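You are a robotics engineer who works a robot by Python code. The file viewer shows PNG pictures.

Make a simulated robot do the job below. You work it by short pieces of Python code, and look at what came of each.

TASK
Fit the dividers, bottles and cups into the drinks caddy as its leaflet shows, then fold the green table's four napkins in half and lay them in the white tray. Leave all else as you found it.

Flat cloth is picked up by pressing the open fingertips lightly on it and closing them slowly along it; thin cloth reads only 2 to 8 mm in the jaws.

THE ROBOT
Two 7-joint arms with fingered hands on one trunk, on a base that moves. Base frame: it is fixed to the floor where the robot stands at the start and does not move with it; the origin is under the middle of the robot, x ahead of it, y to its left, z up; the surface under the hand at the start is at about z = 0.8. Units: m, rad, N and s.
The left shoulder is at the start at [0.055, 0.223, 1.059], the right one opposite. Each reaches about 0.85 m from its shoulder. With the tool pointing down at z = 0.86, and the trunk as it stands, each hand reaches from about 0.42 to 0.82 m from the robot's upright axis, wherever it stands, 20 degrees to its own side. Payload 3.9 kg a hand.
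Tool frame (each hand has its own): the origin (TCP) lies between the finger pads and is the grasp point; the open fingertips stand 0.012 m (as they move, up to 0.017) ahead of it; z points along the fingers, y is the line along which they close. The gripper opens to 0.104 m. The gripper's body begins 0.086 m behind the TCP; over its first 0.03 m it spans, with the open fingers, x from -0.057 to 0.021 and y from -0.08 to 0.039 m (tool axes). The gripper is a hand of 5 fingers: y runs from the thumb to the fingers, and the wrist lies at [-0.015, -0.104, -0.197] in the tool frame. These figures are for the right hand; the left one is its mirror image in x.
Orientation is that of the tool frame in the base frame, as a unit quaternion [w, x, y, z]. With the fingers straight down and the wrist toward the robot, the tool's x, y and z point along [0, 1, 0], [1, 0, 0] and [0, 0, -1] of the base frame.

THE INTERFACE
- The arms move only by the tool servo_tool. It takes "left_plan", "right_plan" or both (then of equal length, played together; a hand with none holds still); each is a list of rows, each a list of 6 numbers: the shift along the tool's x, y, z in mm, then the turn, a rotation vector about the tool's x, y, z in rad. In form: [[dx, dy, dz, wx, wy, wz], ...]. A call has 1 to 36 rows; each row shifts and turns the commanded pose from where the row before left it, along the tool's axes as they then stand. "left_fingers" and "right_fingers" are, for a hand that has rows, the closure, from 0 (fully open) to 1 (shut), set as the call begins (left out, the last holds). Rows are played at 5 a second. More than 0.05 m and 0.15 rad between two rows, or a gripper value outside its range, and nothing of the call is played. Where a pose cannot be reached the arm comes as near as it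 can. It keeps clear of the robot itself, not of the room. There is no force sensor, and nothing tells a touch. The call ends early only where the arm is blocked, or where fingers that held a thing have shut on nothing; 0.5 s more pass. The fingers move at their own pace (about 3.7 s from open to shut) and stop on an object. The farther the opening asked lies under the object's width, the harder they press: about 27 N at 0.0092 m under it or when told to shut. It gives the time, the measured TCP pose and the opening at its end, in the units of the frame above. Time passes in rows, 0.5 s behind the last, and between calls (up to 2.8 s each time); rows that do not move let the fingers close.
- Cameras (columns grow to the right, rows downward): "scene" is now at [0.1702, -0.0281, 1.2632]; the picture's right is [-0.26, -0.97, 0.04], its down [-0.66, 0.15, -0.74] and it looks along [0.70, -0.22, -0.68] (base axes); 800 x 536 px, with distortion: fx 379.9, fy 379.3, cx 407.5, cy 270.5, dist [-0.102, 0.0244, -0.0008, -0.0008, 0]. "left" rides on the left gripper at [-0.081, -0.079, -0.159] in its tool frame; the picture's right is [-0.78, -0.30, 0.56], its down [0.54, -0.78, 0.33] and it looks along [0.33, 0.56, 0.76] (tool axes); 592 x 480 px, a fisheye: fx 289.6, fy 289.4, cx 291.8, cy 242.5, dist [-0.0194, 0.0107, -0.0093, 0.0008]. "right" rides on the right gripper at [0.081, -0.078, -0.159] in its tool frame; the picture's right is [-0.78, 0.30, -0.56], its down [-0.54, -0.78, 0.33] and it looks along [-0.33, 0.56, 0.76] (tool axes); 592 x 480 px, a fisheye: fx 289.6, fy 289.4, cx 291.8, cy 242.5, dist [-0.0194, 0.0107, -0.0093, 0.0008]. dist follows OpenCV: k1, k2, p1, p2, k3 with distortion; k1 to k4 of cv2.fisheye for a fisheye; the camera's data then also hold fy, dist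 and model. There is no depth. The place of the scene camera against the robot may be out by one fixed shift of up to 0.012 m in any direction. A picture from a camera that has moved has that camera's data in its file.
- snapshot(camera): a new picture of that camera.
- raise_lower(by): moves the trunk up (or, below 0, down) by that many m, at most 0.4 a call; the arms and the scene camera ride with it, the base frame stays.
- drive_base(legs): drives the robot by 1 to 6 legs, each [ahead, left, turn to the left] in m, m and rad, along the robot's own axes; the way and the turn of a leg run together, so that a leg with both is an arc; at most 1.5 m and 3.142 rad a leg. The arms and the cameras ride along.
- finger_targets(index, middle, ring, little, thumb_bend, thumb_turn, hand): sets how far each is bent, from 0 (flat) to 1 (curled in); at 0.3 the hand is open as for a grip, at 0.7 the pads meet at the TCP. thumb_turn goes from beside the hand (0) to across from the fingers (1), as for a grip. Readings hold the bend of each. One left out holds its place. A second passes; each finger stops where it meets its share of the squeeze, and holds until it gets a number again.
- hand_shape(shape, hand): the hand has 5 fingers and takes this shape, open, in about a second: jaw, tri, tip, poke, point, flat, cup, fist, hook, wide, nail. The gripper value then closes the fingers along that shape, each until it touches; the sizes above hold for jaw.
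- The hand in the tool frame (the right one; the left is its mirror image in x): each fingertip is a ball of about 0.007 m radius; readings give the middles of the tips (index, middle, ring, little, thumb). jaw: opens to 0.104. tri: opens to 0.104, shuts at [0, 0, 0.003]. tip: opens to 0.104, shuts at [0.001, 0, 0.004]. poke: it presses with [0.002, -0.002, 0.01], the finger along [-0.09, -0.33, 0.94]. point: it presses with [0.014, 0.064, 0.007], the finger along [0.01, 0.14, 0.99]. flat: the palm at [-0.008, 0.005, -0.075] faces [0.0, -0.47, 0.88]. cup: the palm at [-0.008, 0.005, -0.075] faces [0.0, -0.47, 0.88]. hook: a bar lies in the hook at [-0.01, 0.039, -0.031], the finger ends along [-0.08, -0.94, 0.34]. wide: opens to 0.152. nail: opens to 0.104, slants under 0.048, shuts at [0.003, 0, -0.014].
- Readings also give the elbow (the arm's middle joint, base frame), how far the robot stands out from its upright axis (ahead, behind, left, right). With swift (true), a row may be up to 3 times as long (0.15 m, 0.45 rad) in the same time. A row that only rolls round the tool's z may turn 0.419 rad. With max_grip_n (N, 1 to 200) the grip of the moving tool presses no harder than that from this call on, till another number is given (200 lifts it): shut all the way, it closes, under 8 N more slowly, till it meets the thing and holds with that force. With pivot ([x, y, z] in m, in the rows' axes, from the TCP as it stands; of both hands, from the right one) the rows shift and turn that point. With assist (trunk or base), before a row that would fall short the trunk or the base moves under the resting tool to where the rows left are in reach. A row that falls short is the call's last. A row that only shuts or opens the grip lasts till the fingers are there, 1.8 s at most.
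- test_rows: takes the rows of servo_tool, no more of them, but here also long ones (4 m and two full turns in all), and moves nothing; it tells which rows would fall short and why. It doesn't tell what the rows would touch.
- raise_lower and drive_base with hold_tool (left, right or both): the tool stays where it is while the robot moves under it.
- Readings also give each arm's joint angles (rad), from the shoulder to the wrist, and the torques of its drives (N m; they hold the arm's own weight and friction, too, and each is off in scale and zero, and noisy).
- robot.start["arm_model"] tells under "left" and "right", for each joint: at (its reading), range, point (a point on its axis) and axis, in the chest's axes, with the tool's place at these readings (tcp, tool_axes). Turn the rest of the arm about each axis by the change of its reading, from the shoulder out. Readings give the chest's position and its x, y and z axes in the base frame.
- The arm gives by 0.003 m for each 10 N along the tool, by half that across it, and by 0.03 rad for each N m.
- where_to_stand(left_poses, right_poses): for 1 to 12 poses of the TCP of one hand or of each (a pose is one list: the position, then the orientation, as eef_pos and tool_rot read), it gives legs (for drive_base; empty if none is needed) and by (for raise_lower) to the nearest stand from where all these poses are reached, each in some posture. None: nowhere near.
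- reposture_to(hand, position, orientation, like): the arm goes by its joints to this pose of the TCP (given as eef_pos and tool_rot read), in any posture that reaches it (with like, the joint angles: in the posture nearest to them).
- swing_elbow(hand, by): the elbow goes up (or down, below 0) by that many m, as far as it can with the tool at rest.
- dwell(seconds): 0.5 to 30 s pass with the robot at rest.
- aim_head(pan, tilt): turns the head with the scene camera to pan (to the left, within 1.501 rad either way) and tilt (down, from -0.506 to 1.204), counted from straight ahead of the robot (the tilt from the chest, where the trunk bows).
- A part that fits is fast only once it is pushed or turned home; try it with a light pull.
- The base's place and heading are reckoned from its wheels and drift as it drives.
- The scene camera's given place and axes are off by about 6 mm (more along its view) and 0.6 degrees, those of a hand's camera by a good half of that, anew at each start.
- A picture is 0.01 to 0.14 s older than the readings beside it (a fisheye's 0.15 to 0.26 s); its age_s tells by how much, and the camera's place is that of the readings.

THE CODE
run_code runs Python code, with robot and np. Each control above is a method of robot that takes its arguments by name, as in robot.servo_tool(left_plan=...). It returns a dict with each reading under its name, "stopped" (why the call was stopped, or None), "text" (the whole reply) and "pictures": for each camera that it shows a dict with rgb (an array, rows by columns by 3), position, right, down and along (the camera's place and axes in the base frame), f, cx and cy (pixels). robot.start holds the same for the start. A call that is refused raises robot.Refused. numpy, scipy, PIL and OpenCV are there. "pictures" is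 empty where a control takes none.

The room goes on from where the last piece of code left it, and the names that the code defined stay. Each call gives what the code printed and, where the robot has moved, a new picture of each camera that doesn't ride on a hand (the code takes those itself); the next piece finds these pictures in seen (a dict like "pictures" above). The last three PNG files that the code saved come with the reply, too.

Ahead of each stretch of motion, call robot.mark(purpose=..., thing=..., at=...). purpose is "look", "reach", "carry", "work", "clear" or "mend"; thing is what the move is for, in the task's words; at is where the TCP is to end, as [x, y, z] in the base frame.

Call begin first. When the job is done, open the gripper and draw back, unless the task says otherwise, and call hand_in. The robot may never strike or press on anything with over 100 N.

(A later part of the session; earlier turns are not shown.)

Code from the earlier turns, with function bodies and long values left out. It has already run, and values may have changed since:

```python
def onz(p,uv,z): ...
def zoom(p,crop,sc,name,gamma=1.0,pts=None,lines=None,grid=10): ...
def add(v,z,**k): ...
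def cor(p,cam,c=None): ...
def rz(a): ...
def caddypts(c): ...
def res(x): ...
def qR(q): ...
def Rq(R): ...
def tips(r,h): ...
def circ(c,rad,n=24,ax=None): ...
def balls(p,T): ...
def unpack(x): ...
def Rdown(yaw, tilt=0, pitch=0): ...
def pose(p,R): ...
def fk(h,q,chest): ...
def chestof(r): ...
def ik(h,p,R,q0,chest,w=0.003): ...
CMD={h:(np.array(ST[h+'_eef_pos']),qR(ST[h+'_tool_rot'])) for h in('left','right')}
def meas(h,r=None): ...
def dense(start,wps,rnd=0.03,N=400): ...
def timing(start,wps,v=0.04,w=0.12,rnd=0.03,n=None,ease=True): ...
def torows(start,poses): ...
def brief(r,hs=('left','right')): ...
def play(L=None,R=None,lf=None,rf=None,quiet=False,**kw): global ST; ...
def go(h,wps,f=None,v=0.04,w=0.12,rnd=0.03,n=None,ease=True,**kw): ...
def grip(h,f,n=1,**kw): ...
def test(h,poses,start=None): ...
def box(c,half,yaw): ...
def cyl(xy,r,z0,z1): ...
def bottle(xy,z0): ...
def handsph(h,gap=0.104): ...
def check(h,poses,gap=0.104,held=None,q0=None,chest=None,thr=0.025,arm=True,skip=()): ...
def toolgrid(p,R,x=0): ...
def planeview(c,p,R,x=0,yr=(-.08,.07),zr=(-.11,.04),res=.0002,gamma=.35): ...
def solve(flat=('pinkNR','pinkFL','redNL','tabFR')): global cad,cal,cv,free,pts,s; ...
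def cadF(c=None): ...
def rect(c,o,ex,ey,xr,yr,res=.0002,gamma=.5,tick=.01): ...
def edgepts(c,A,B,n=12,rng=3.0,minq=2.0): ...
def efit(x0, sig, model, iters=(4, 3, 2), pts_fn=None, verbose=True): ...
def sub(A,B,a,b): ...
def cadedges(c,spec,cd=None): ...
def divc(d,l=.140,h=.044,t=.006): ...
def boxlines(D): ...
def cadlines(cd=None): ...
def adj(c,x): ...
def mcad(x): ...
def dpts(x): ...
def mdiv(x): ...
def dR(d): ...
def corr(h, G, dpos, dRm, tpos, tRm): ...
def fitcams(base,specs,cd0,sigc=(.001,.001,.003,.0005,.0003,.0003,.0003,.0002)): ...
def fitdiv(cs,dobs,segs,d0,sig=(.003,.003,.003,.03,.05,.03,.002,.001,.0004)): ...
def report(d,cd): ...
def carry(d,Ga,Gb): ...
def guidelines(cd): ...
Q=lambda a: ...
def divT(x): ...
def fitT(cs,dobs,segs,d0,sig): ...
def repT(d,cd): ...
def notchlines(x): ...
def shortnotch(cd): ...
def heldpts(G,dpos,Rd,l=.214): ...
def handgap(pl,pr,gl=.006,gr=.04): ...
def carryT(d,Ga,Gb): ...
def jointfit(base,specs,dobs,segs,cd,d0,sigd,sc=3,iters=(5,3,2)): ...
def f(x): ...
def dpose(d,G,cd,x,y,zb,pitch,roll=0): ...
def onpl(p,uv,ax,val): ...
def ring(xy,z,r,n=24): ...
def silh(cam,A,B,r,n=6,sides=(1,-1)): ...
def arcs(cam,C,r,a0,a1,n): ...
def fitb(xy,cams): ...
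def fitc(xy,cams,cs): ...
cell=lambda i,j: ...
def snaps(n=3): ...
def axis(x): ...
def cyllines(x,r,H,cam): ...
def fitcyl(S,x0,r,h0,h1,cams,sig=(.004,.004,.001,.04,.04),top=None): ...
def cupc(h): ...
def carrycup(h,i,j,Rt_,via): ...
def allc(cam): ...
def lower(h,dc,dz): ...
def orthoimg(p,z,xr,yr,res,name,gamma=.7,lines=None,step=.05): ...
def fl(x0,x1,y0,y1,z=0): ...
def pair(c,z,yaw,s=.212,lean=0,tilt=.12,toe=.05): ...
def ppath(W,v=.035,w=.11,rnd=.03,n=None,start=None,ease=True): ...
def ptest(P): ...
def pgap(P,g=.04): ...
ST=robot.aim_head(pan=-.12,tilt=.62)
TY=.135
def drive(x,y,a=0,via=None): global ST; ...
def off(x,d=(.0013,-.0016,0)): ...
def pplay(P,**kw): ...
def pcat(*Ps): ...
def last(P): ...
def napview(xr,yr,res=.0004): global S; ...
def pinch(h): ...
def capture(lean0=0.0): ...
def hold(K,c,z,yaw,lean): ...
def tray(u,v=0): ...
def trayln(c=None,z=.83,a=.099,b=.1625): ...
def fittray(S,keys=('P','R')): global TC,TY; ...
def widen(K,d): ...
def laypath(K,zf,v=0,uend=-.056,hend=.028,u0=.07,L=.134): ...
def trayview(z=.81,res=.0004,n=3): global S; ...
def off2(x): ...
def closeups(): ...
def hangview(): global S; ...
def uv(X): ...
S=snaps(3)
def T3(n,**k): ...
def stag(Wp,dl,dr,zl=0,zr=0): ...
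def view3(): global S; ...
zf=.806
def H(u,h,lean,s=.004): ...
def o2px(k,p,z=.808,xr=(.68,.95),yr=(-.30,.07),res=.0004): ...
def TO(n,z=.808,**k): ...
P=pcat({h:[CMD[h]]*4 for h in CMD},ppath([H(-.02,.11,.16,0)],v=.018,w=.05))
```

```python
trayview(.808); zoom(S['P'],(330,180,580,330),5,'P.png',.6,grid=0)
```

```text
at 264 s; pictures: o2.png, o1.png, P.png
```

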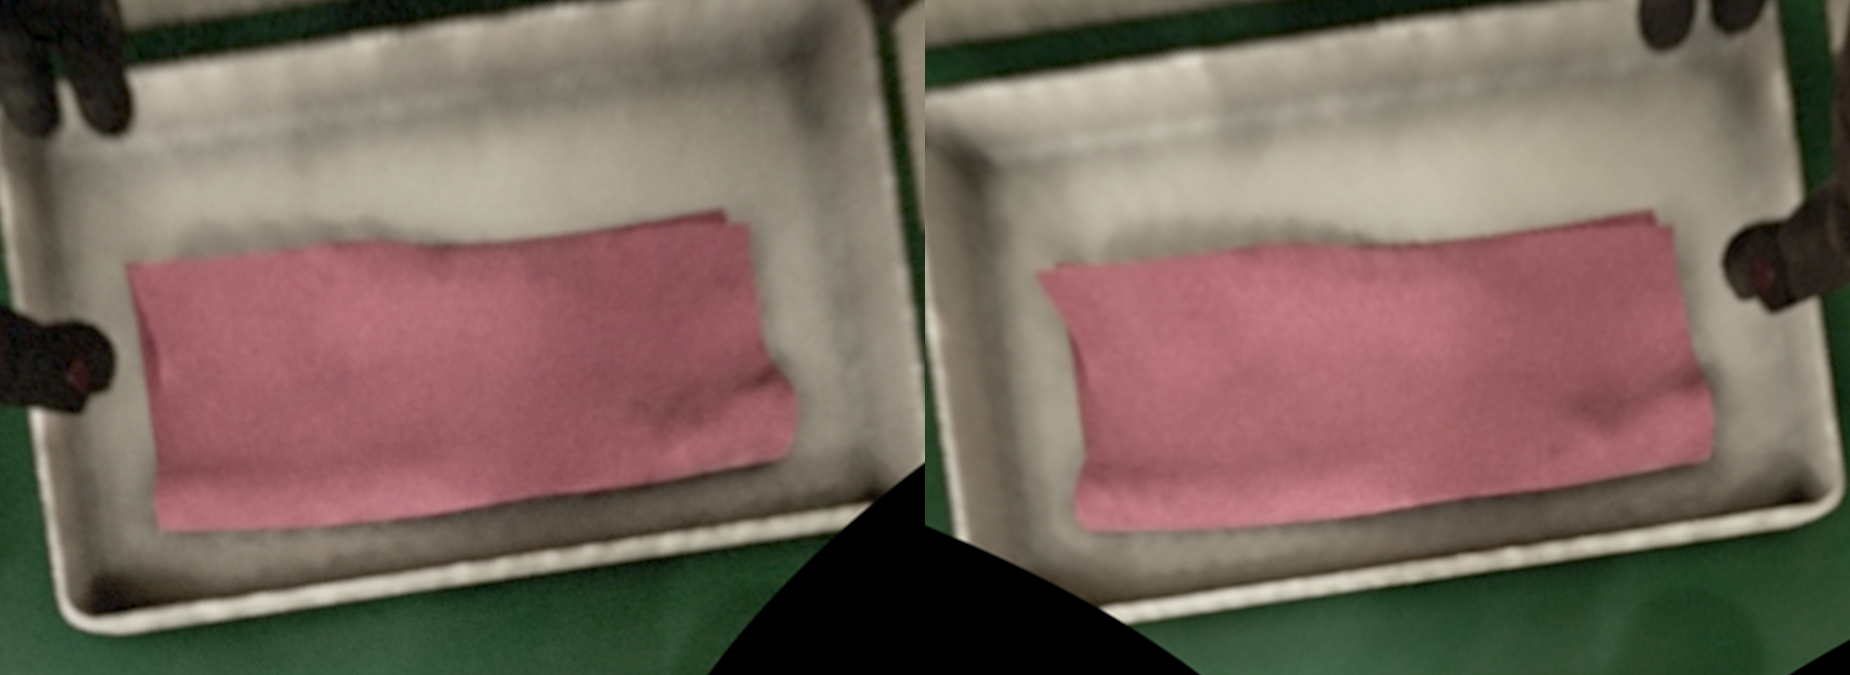

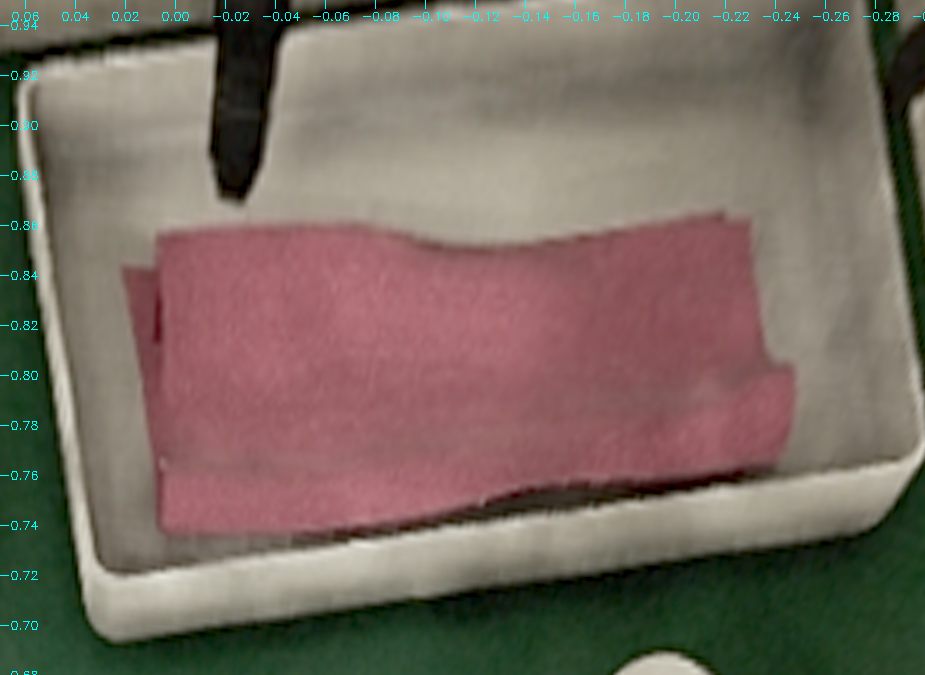

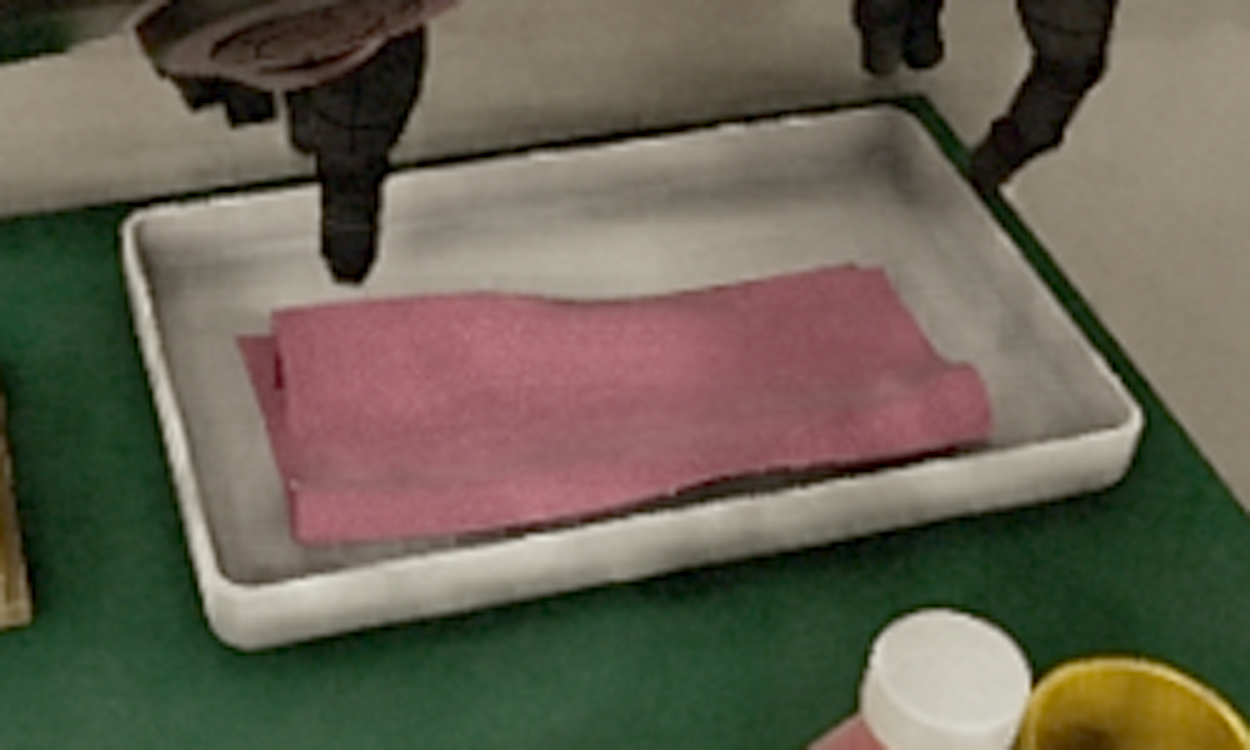

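```python
a=TO('ridge L end',L=(131,268),R=(112,272),P=(157,233))
TO('ridge bump',L=(365,241),R=(345,245),P=(372,224))
b=TO('upR',L=(750,224),R=(748,227),P=(751,220))
d=TO('loR',L=(722,210),R=(728,211),P=(723,213))
TO('foldL',L=(160,528),R=(158,528),P=(163,532))
TO('foldR',L=(788,458),R=(785,460),P=(778,465))
print('tail end',uv(onz(S['P'],[o2px('P',(157,340))],.806)[0]), np.linalg.norm(b-d))
```

```text
ridge L end [0.0294 0.1173 0.8316] [array([ 0. , -0.2]), array([-0. , -0.3]), array([0.1, 0.2])]
ridge bump [0.0309 0.0328 0.8246] [array([-0.7,  1.1]), array([0.5, 0.8]), array([ 0.1, -0.4])]
upR [ 0.0244 -0.1206  0.8116] [array([0.4, 0.1]), array([ 0.2, -0.4]), array([-0.1,  0.1])]
loR [ 0.0366 -0.1154  0.804 ] [array([ 0.3, -0.2]), array([-0.2, -0.8]), array([0.1, 0.2])]
foldL [-0.0599  0.128   0.8083] [array([0.4, 0.3]), array([0.1, 0.9]), array([-0.6, -0.6])]
foldR [-0.0677 -0.1234  0.8062] [array([-0.8,  1.5]), array([ 0. , -0.3]), array([ 1. , -0.4])]
tail end [0.0174 0.1183 0.806 ] 0.015267695308980065
at 264 s; pictures: none, as the robot has not moved
```

```python
ev=rz(TY)@[0,1,0]
def HL(u,h,lean,dv=-.014):
    p,R=H(u,h,lean,0)['left']; return (p+ev*dv,R)
Wd=[HL(.024,.05,.12,-.01),HL(.028,.018,.10)]
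pa=timing(CMD['left'],Wd,.022,.06,.012)
Wu=HL(.010,.056,.32)
pb=timing(Wd[-1],[Wu],.014,.07)
print(min(handgap(a,CMD['right'],.04,.04)[0] for a in pa+pb))
check('left',pa+pb,gap=.03,thr=.012)
t=robot.test_rows(left_plan=torows(CMD['left'],pa+pb))['text']; print(t[:30]); assert t.startswith('every')
robot.mark(purpose='mend',thing='pink napkin',at=[float(x) for x in Wd[-1][0]])
play(L=pa,lf=.72)
print([uv(x).round(4) for x in tips(ST,'left')[[0,1,4]]])
grip('left',1.0,2,max_grip_n=7)
robot.mark(purpose='mend',thing='pink napkin',at=[float(x) for x in Wu[0]])
play(L=pb,lf=1.0,max_grip_n=7)
```

```text
0.0247
left 12 rows; close: {('table', 'thumb'): (0.0097, 6)} ik err 0.0000 q [ 1.84  0.05 -1.88  1.29  0.76 -1.09  1.57] elbow [0.5299 0.2585 1.0915]
every row is in reach
left fin
left pos [ 0.8339 -0.0196  0.8253] err mm [-2.5  3.6  0.4] rot err [ 0.004  0.001 -0.   ] gap 0.0273 elbow [0.53, 0.245, 1.069] 
   q [1.773, 0.009, -1.829, 1.042, 1.037, -1.002, 1.278] tq [19.85, -0.15, 4.22, -0.85, -0.85, 0.12, -0.15]
[array([0.0523, 0.0777, 0.8235]), array([0.054 , 0.0947, 0.8237]), array([0.008 , 0.0933, 0.82  ])]
left pos [ 0.8338 -0.0196  0.8255] err mm [-2.6  3.6  0.6] rot err [ 0.004  0.001 -0.   ] gap 0.0 elbow [0.53, 0.245, 1.069] 
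   q [1.773, 0.009, -1.829, 1.042, 1.037, -1.004, 1.278] tq [20.34, 0.42, 3.81, -0.67, -0.83, 0.23, -0.16]
left pos [ 0.8161 -0.0224  0.8656] err mm [-2.2  3.4  1.6] rot err [ 0.005 -0.     0.002] gap 0.0 elbow [0.528, 0.265, 1.094] 
   q [1.852, 0.068, -1.873, 1.328, 0.754, -1.108, 1.573] tq [19.18, 0.24, 4.1, -1.06, -1.12, -0.17, -0.16]
at 270 s; pictures: scene
```

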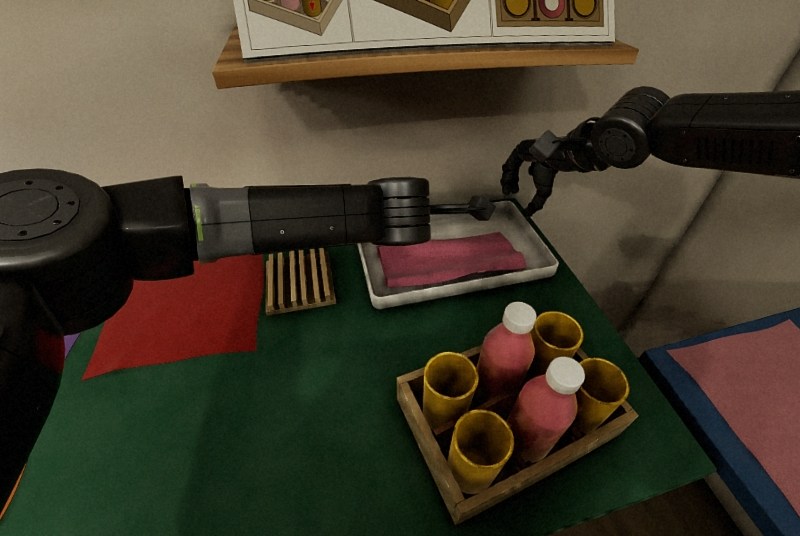

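```python
S=snaps(3); zoom(S['R'],(0,120,260,330),5,'R.png',.6,grid=0); zoom(S['L'],(220,200,480,440),5,'L.png',.6,grid=0); zoom(S['P'],(330,180,580,330),5,'P.png',.6,grid=0)
```

```text
at 272 s; pictures: R.png, L.png, P.png
```

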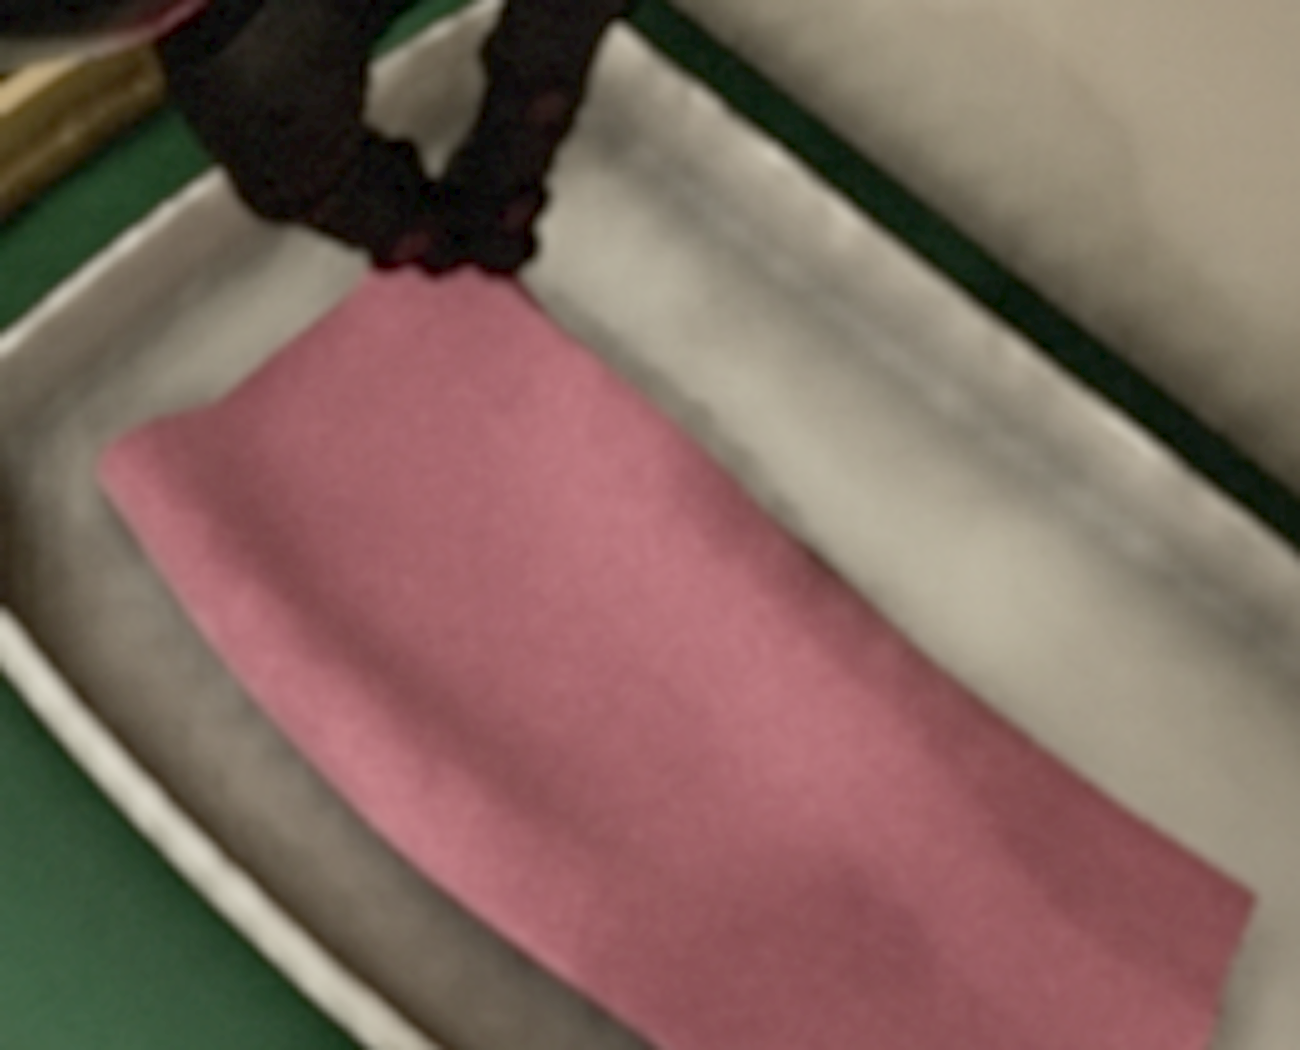

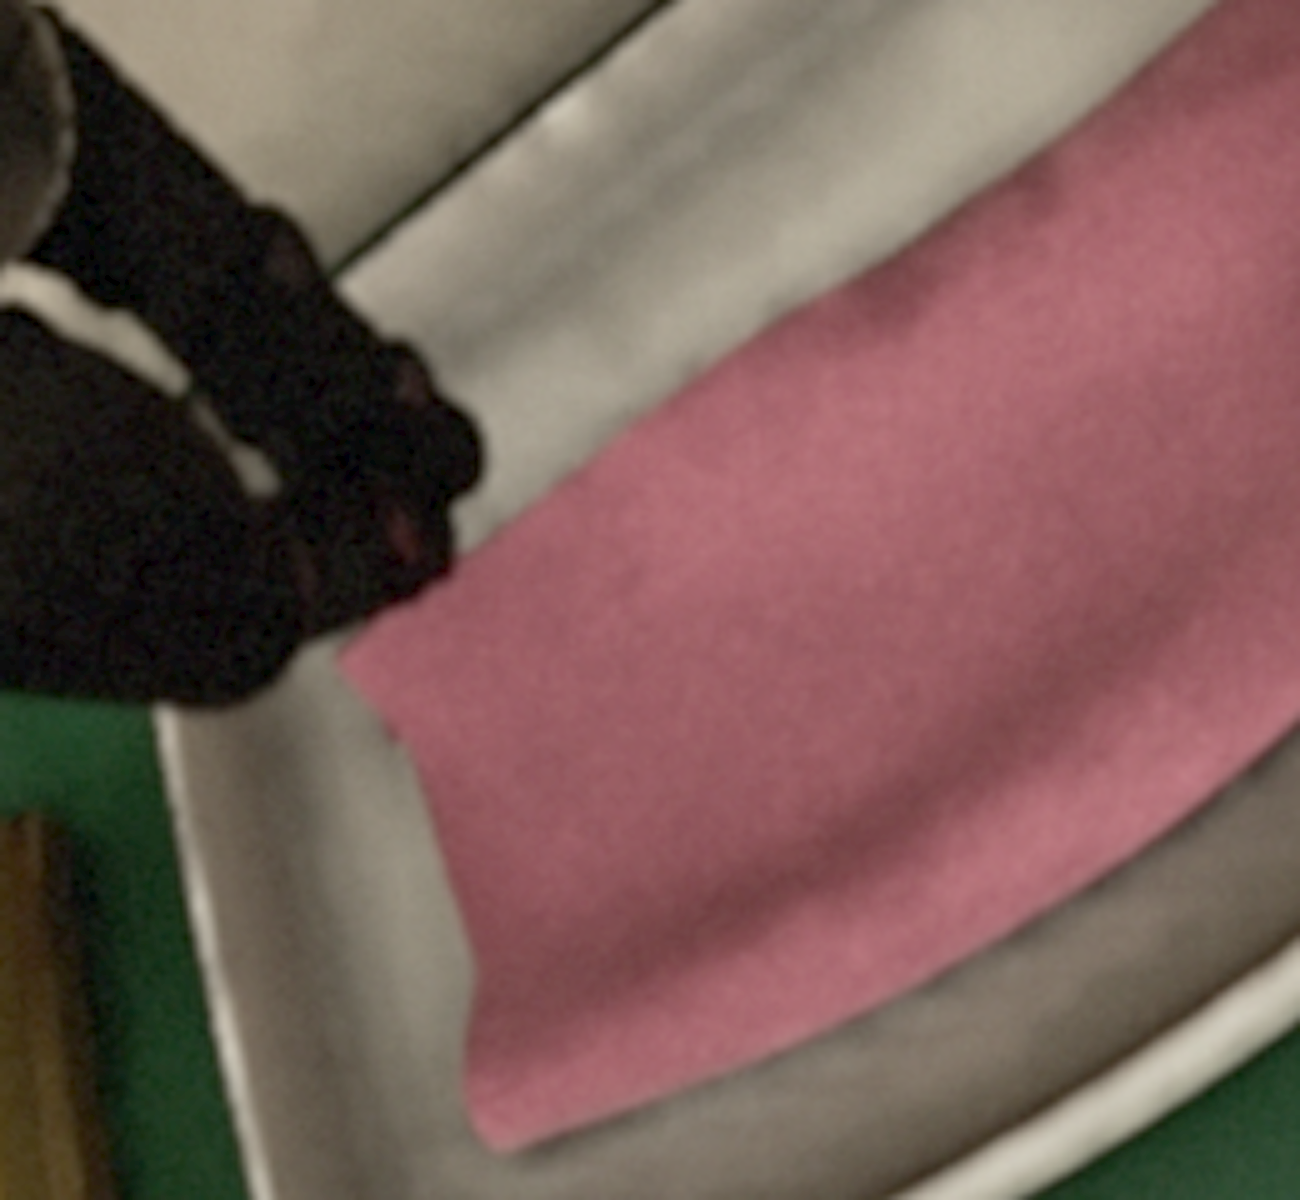

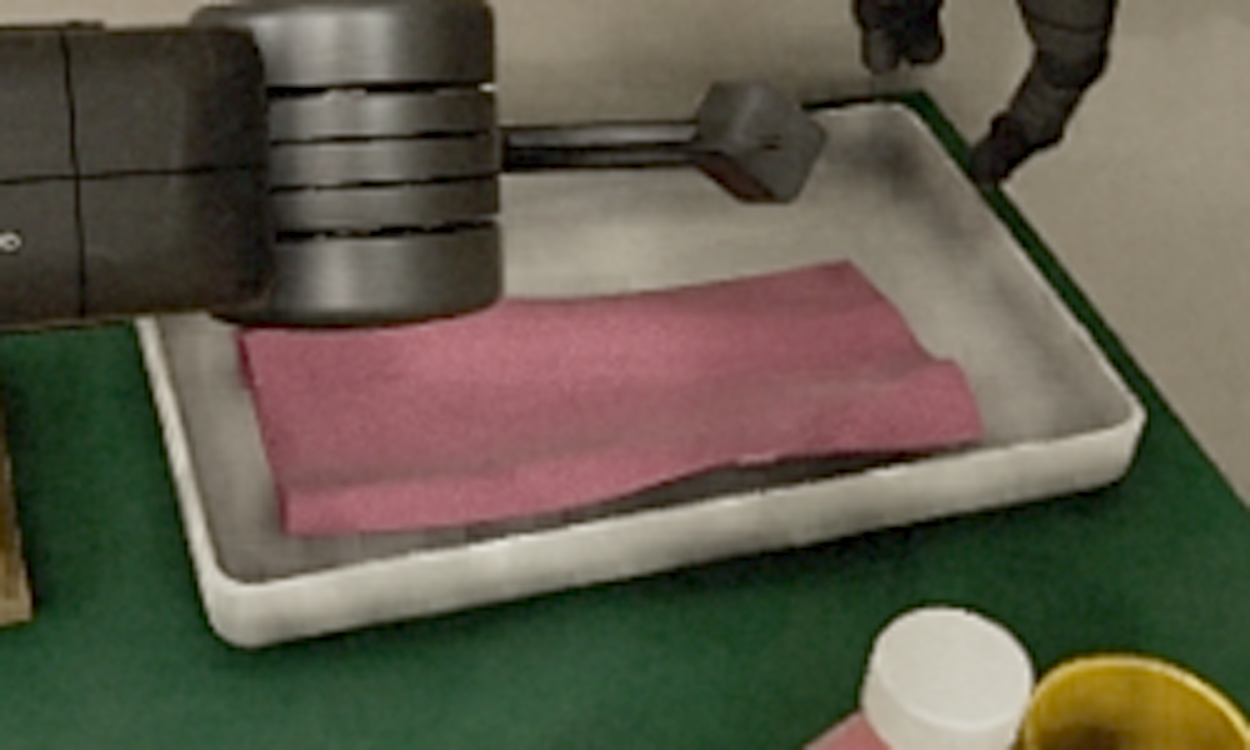

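```python
trayview(.808); zoom(S['P'],(365,230,415,300),14,'P.png',.5,grid=0)
```

```text
at 274 s; pictures: o2.png, o1.png, P.png
```

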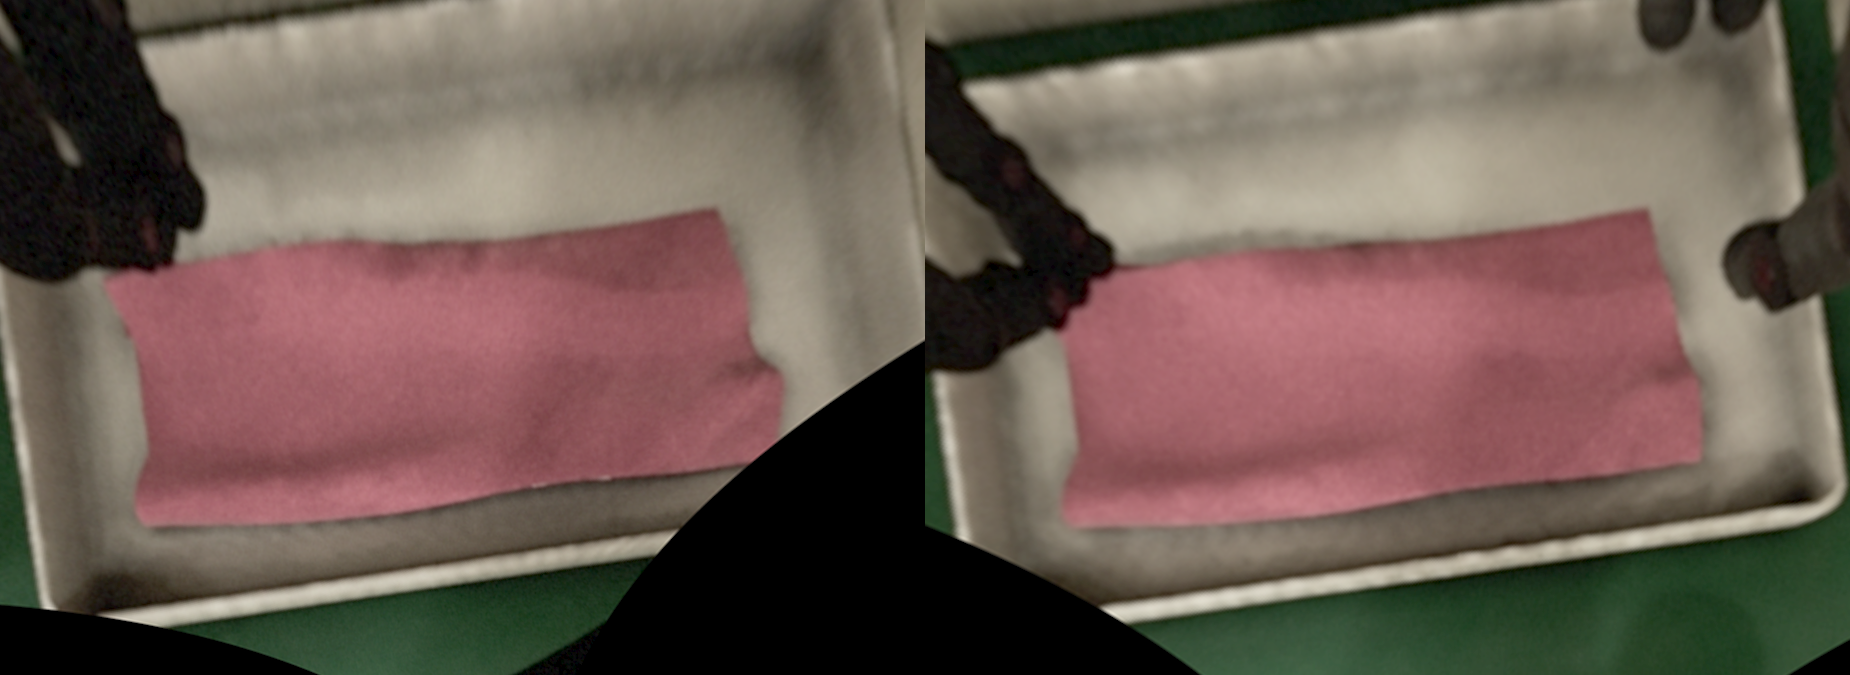

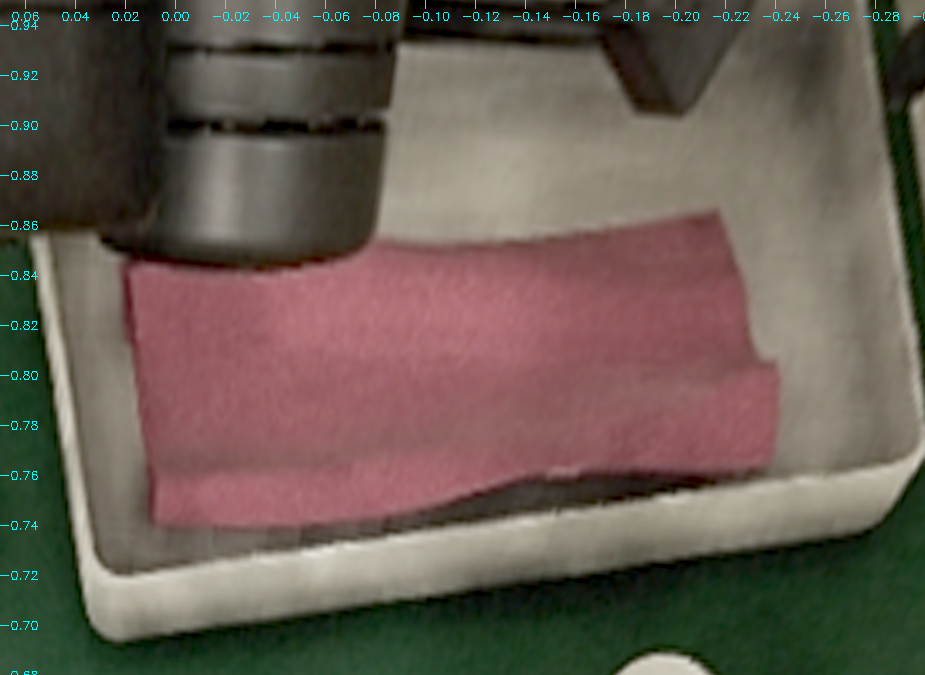

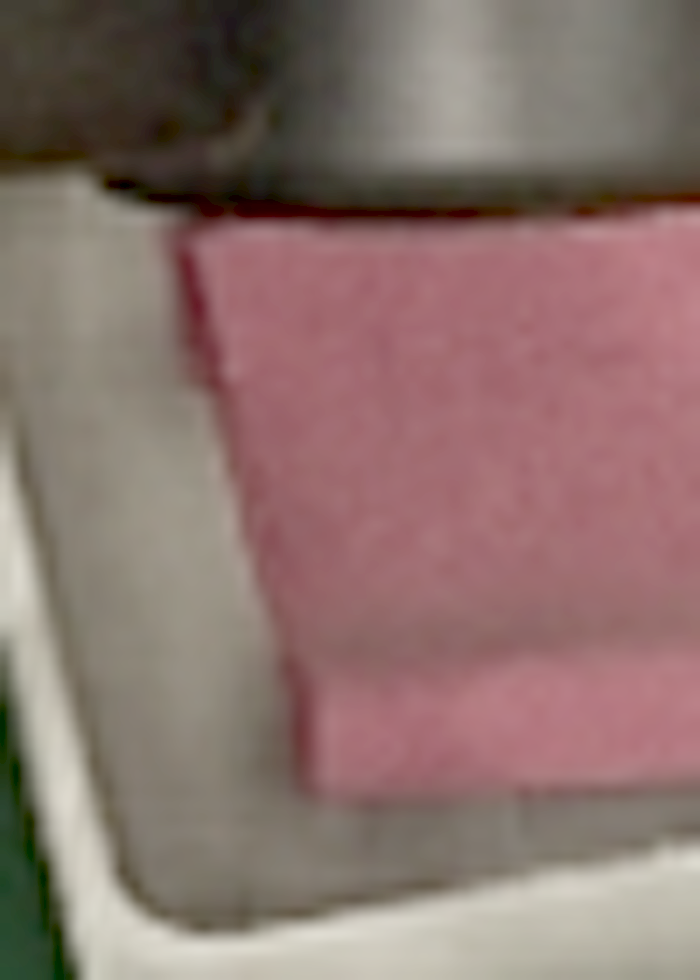

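```python
def pr(u,h,lean=0,s=.194,v=.006,tilt=.10,toe=.11,du=0):
    Wp=pair(tray(u,v),zf+h,TY,s,lean,tilt,toe)
    return stag(Wp,du,-du)
for ln in (0,-.1):
    Wt=pr(-.056,.015,ln,du=.004)
    print(ln,handgap(Wt['left'],Wt['right'],.02,.02))
    for h in Wt: check(h,[Wt[h]],gap=.02,thr=.012)
Wh=pr(-.056,.062,-.04,du=.004)
P=ppath([Wh],v=.02,w=.07)
print(ptest(pcat(P,ppath([pr(-.056,.015,-.08,du=.004)],start=Wh)))[:300]); print(pgap(P,.03), len(P['left']))
print(off,off2)
```

```text
0 (np.float64(0.0231), 'cam', 'cam')
left 1 rows; close: {('table', 'fing'): (0.0059, 0), ('table', 'thumb'): (0.008, 0), ('tray', 'fing'): (0.0055, 0), ('tray', 'thumb'): (0.0105, 0)} ik err 0.0000 q [ 1.79  0.14 -1.8   1.41  1.02 -1.15  1.52] elbow [0.53   0.2872 1.076 ]
right 1 rows; close: {('table', 'fing'): (0.0059, 0), ('table', 'thumb'): (0.008, 0), ('tray', 'thumb'): (0.0026, 0)} ik err 0.0000 q [-0.93  2.41  0.66  1.56  1.72 -0.41  0.55] elbow [ 0.4429 -0.3961  1.1614]
-0.1 (np.float64(0.0231), 'cam', 'cam')
left 1 rows; close: {('table', 'fing'): (0.0041, 0), ('table', 'thumb'): (0.0097, 0), ('tray', 'fing'): (0.0054, 0)} ik err 0.0000 q [ 1.77  0.13 -1.75  1.33  1.14 -1.17  1.4 ] elbow [0.5306 0.2842 1.07  ]
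right 1 rows; close: {('table', 'fing'): (0.0041, 0), ('table', 'thumb'): (0.0097, 0), ('tray', 'thumb'): (0.0044, 0)} ik err 0.0000 q [-0.98  2.43  0.75  1.47  1.88 -0.56  0.39] elbow [ 0.4511 -0.391   1.1522]
every row is in reach
left fingertips at the last pose, as now bent (base frame): [[0.747, -0.024, 0.82], [0.749, -0.007, 0.817], [0.744, 0.016, 0.877], [0.742, 0.029, 0.882], [0.741, -0.014, 0.82]]
right fingertips at the last pose, as now bent (base frame): [[0.793, -0.191, 0.82], [0.797, -0.208, 
0.0217 8
<function off at 0x7f519d1d8680> <function off2 at 0x7f519cf5eac0>
at 276 s; pictures: scene
```

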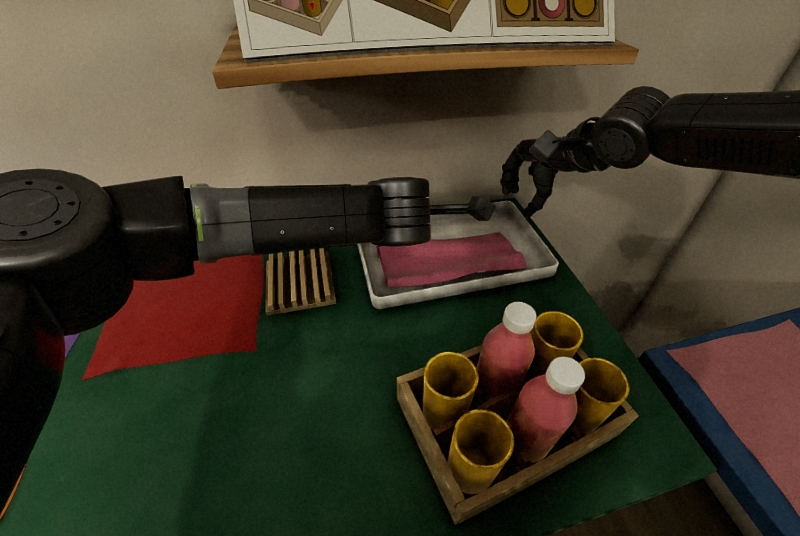

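```python
def comp(Wp):  # command that makes the measured pose equal Wp
    return {'left':(Wp['left'][0]-[-.0025,.0037,.0010],Wp['left'][1]),'right':(Wp['right'][0]-[-.0003,.0044,.0038],Wp['right'][1])}
Wh=comp(pr(-.056,.058,-.03,du=.004))
P=ppath([Wh],v=.02,w=.07)
robot.mark(purpose='mend',thing='pink napkin',at=[float(x) for x in comp(pr(-.056,.015,-.03,du=.004))['right'][0]])
pplay(P,lf=.8,rf=.8,max_grip_n=200)
```

```text
left pos [ 0.7491 -0.0185  0.864 ] err mm [-3.1  3.2  1. ] rot err [0.003 0.005 0.001] gap 0.0216 elbow [0.526, 0.289, 1.1] 
   q [1.864, 0.147, -1.747, 1.403, 1.138, -1.206, 1.442] tq [18.6, 0.11, 5.26, -1.1, -0.74, 0.01, -0.19]
right pos [ 0.7693 -0.2107  0.8637] err mm [-0.8  4.8  3.5] rot err [-0.002 -0.006  0.004] gap 0.0194 elbow [0.43, -0.4, 1.176] 
   q [-0.862, 2.391, 0.717, 1.553, 1.831, -0.543, 0.452] tq [16.23, 4.08, 6.33, -3.11, -0.14, 0.69, -0.02]
at 278 s; pictures: scene
```

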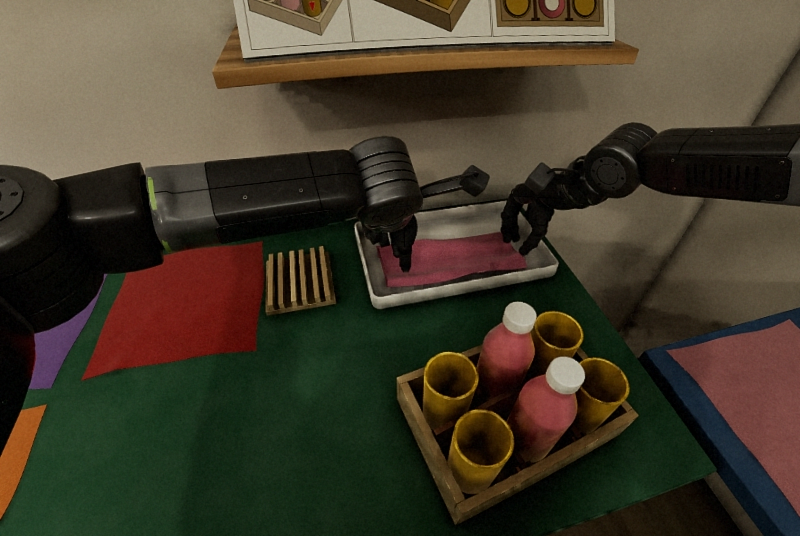

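```python
trayview(.808); zoom(S['P'],(330,180,580,330),5,'P.png',.6,grid=0)
for h in CMD: print(h,[uv(x).round(4) for x in tips(ST,h)[[0,1,4]]])
```

```text
left [array([-0.0362,  0.0914,  0.8602]), array([-0.0353,  0.1092,  0.8591]), array([-0.0706,  0.1042,  0.8616])]
right [array([-0.0452, -0.0789,  0.8602]), array([-0.0417, -0.0959,  0.8584]), array([-0.0785, -0.0915,  0.8613])]
at 278 s; pictures: o2.png, o1.png, P.png
```

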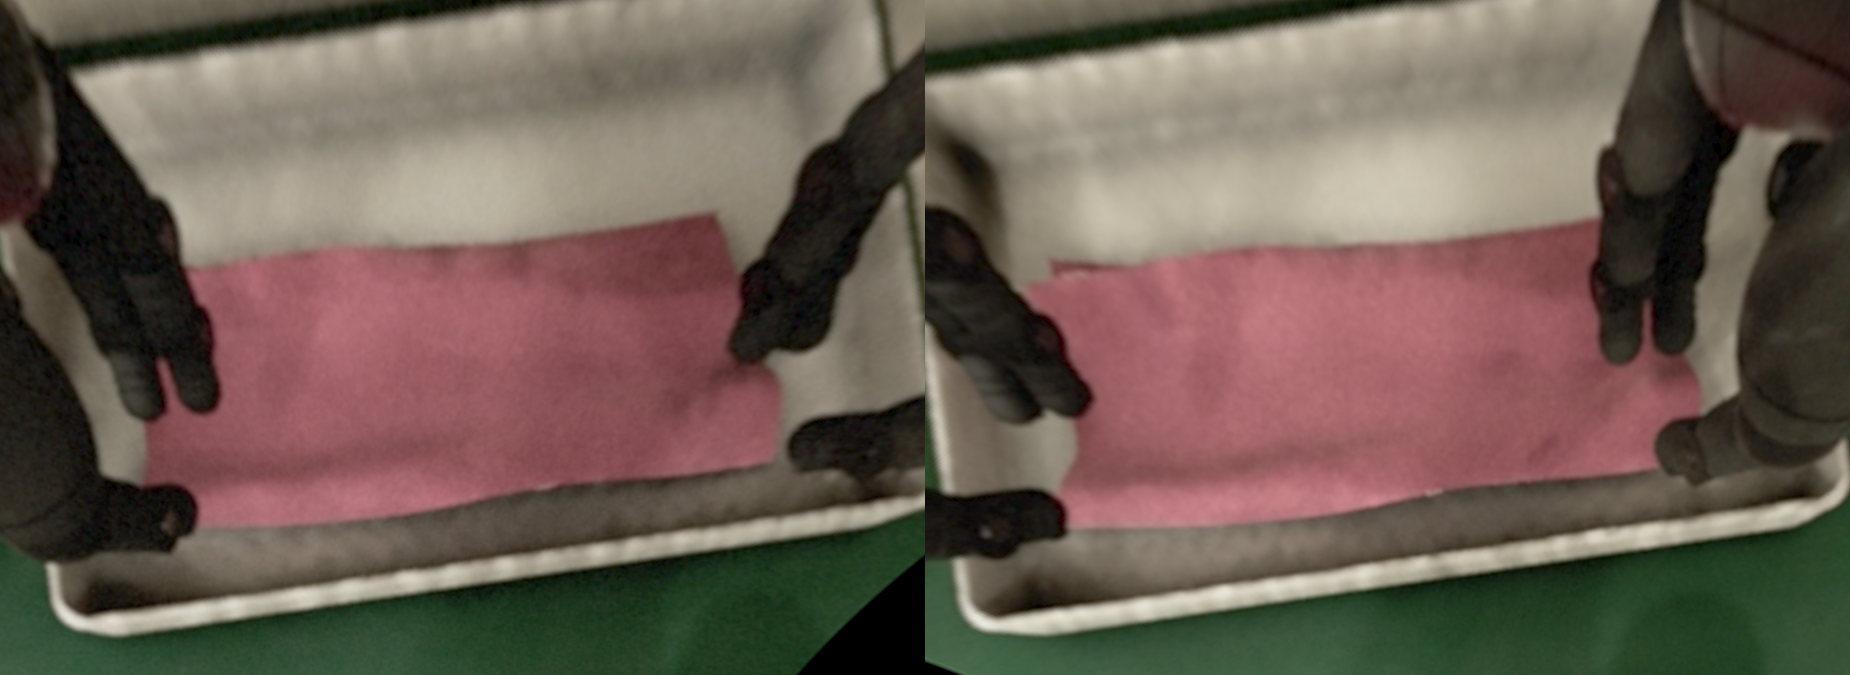

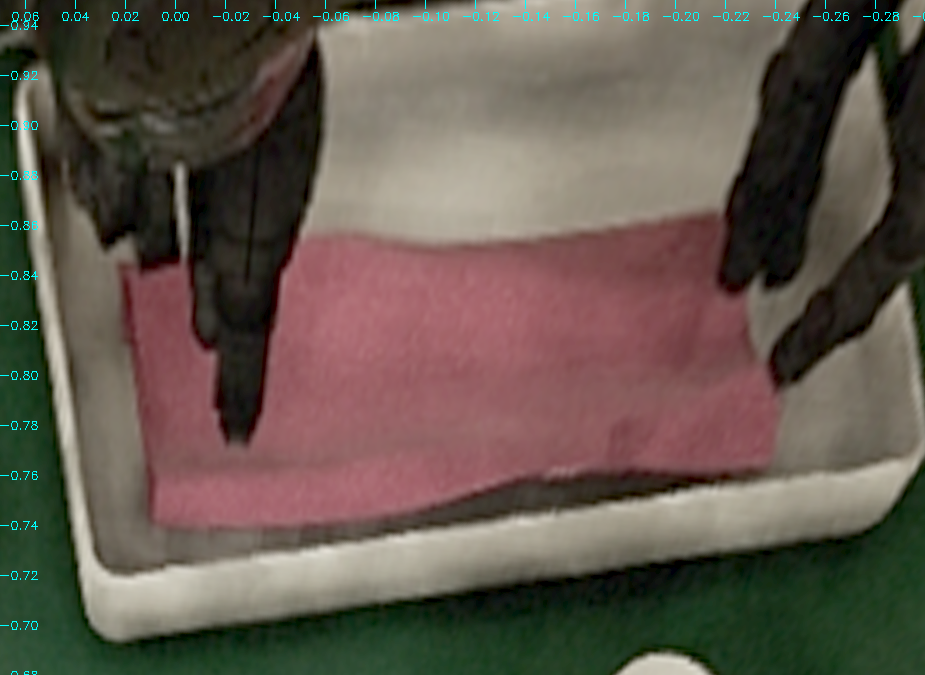

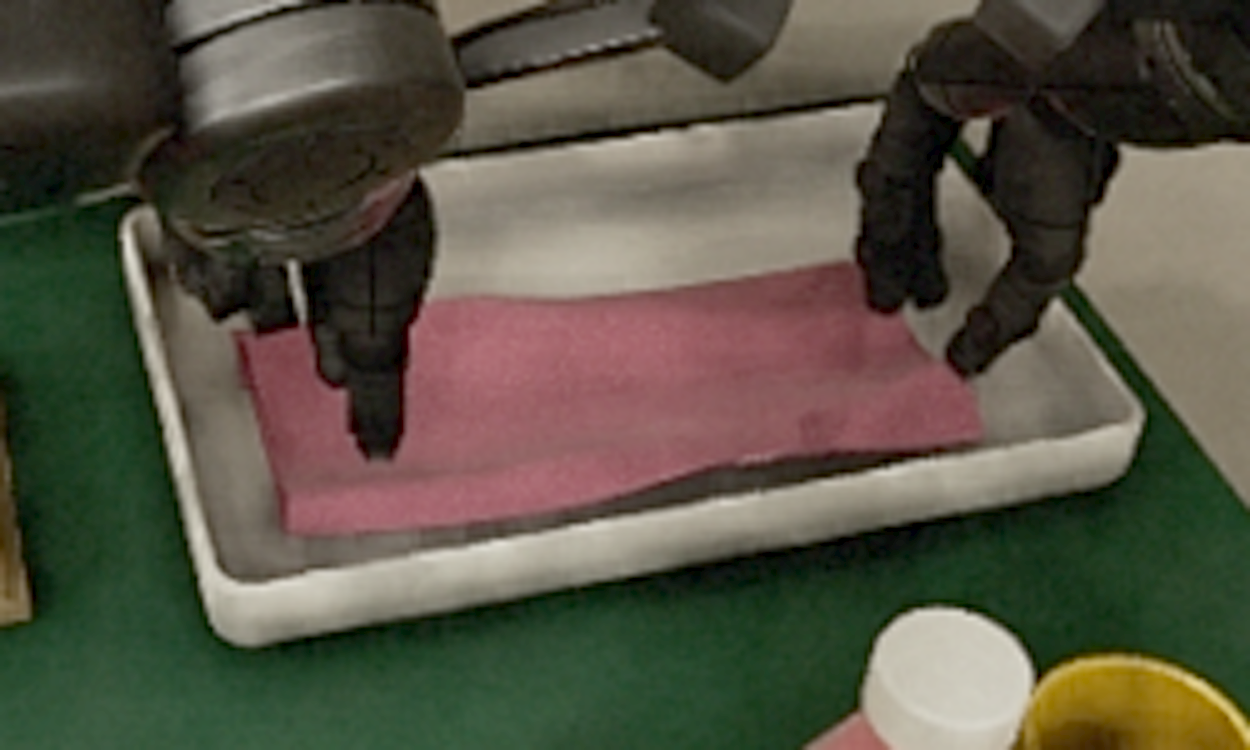

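```python
Wp=comp(stag(pr(-.0515,.0148,.015,du=.0035),0,0,0,.0006))
for h in Wp: check(h,[Wp[h]],gap=.026,thr=.012)
P=ppath([Wp],v=.014,w=.05)
robot.mark(purpose='mend',thing='pink napkin',at=[float(x) for x in Wp['right'][0]])
pplay(P,lf=.755,rf=.745)
for h in CMD: print(h,[uv(x).round(4) for x in tips(ST,h)[[0,1,4]]])
```

```text
left 1 rows; close: {('table', 'fing'): (0.005, 0), ('table', 'thumb'): (0.0065, 0), ('tray', 'fing'): (0.0097, 0)} ik err 0.0000 q [ 1.79  0.12 -1.81  1.39  1.01 -1.14  1.52] elbow [0.5304 0.282  1.0746]
right 1 rows; close: {('table', 'fing'): (0.0028, 0), ('table', 'thumb'): (0.0043, 0), ('tray', 'thumb'): (0.0044, 0)} ik err 0.0000 q [-0.95  2.41  0.66  1.54  1.72 -0.39  0.54] elbow [ 0.4439 -0.3965  1.1574]
left pos [ 0.7532 -0.0177  0.8206] err mm [-3.   3.4  0.8] rot err [ 0.006  0.004 -0.001] gap 0.0252 elbow [0.529, 0.287, 1.079] 
   q [1.806, 0.138, -1.815, 1.415, 1.016, -1.145, 1.529] tq [18.85, 0.58, 4.85, -0.65, -0.92, 0.11, -0.11]
right pos [ 0.7742 -0.2108  0.8212] err mm [-0.8  4.   3.6] rot err [-0.007 -0.006  0.006] gap 0.025 elbow [0.442, -0.394, 1.165] 
   q [-0.92, 2.419, 0.646, 1.564, 1.691, -0.386, 0.579] tq [16.69, 3.47, 5.87, -2.61, -0.17, 0.73, 0.07]
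left [array([-0.0296,  0.0909,  0.8173]), array([-0.0268,  0.109 ,  0.8152]), array([-0.068 ,  0.1043,  0.8169])]
right [array([-0.0369, -0.0801,  0.819 ]), array([-0.0353, -0.0965,  0.817 ]), array([-0.0767, -0.0937,  0.8184])]
at 280 s; pictures: scene
```

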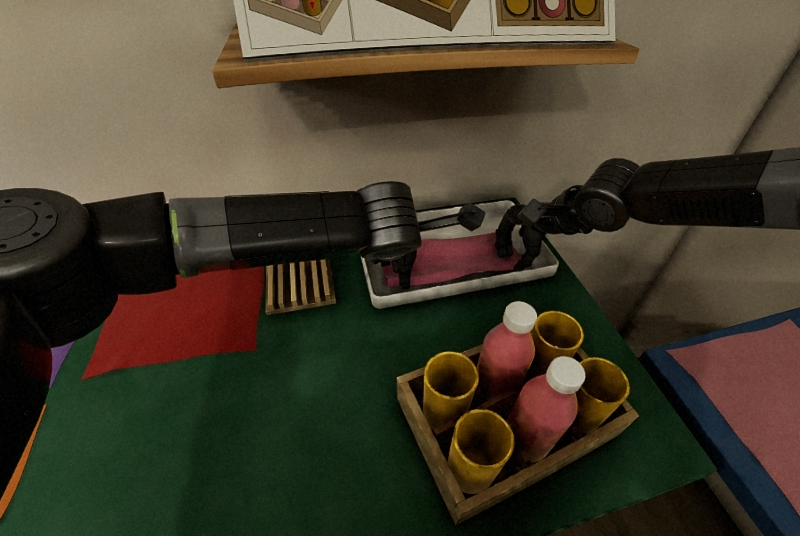

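```python
view3()
```

```text
at 280 s; pictures: L.png, R.png, P.png
```

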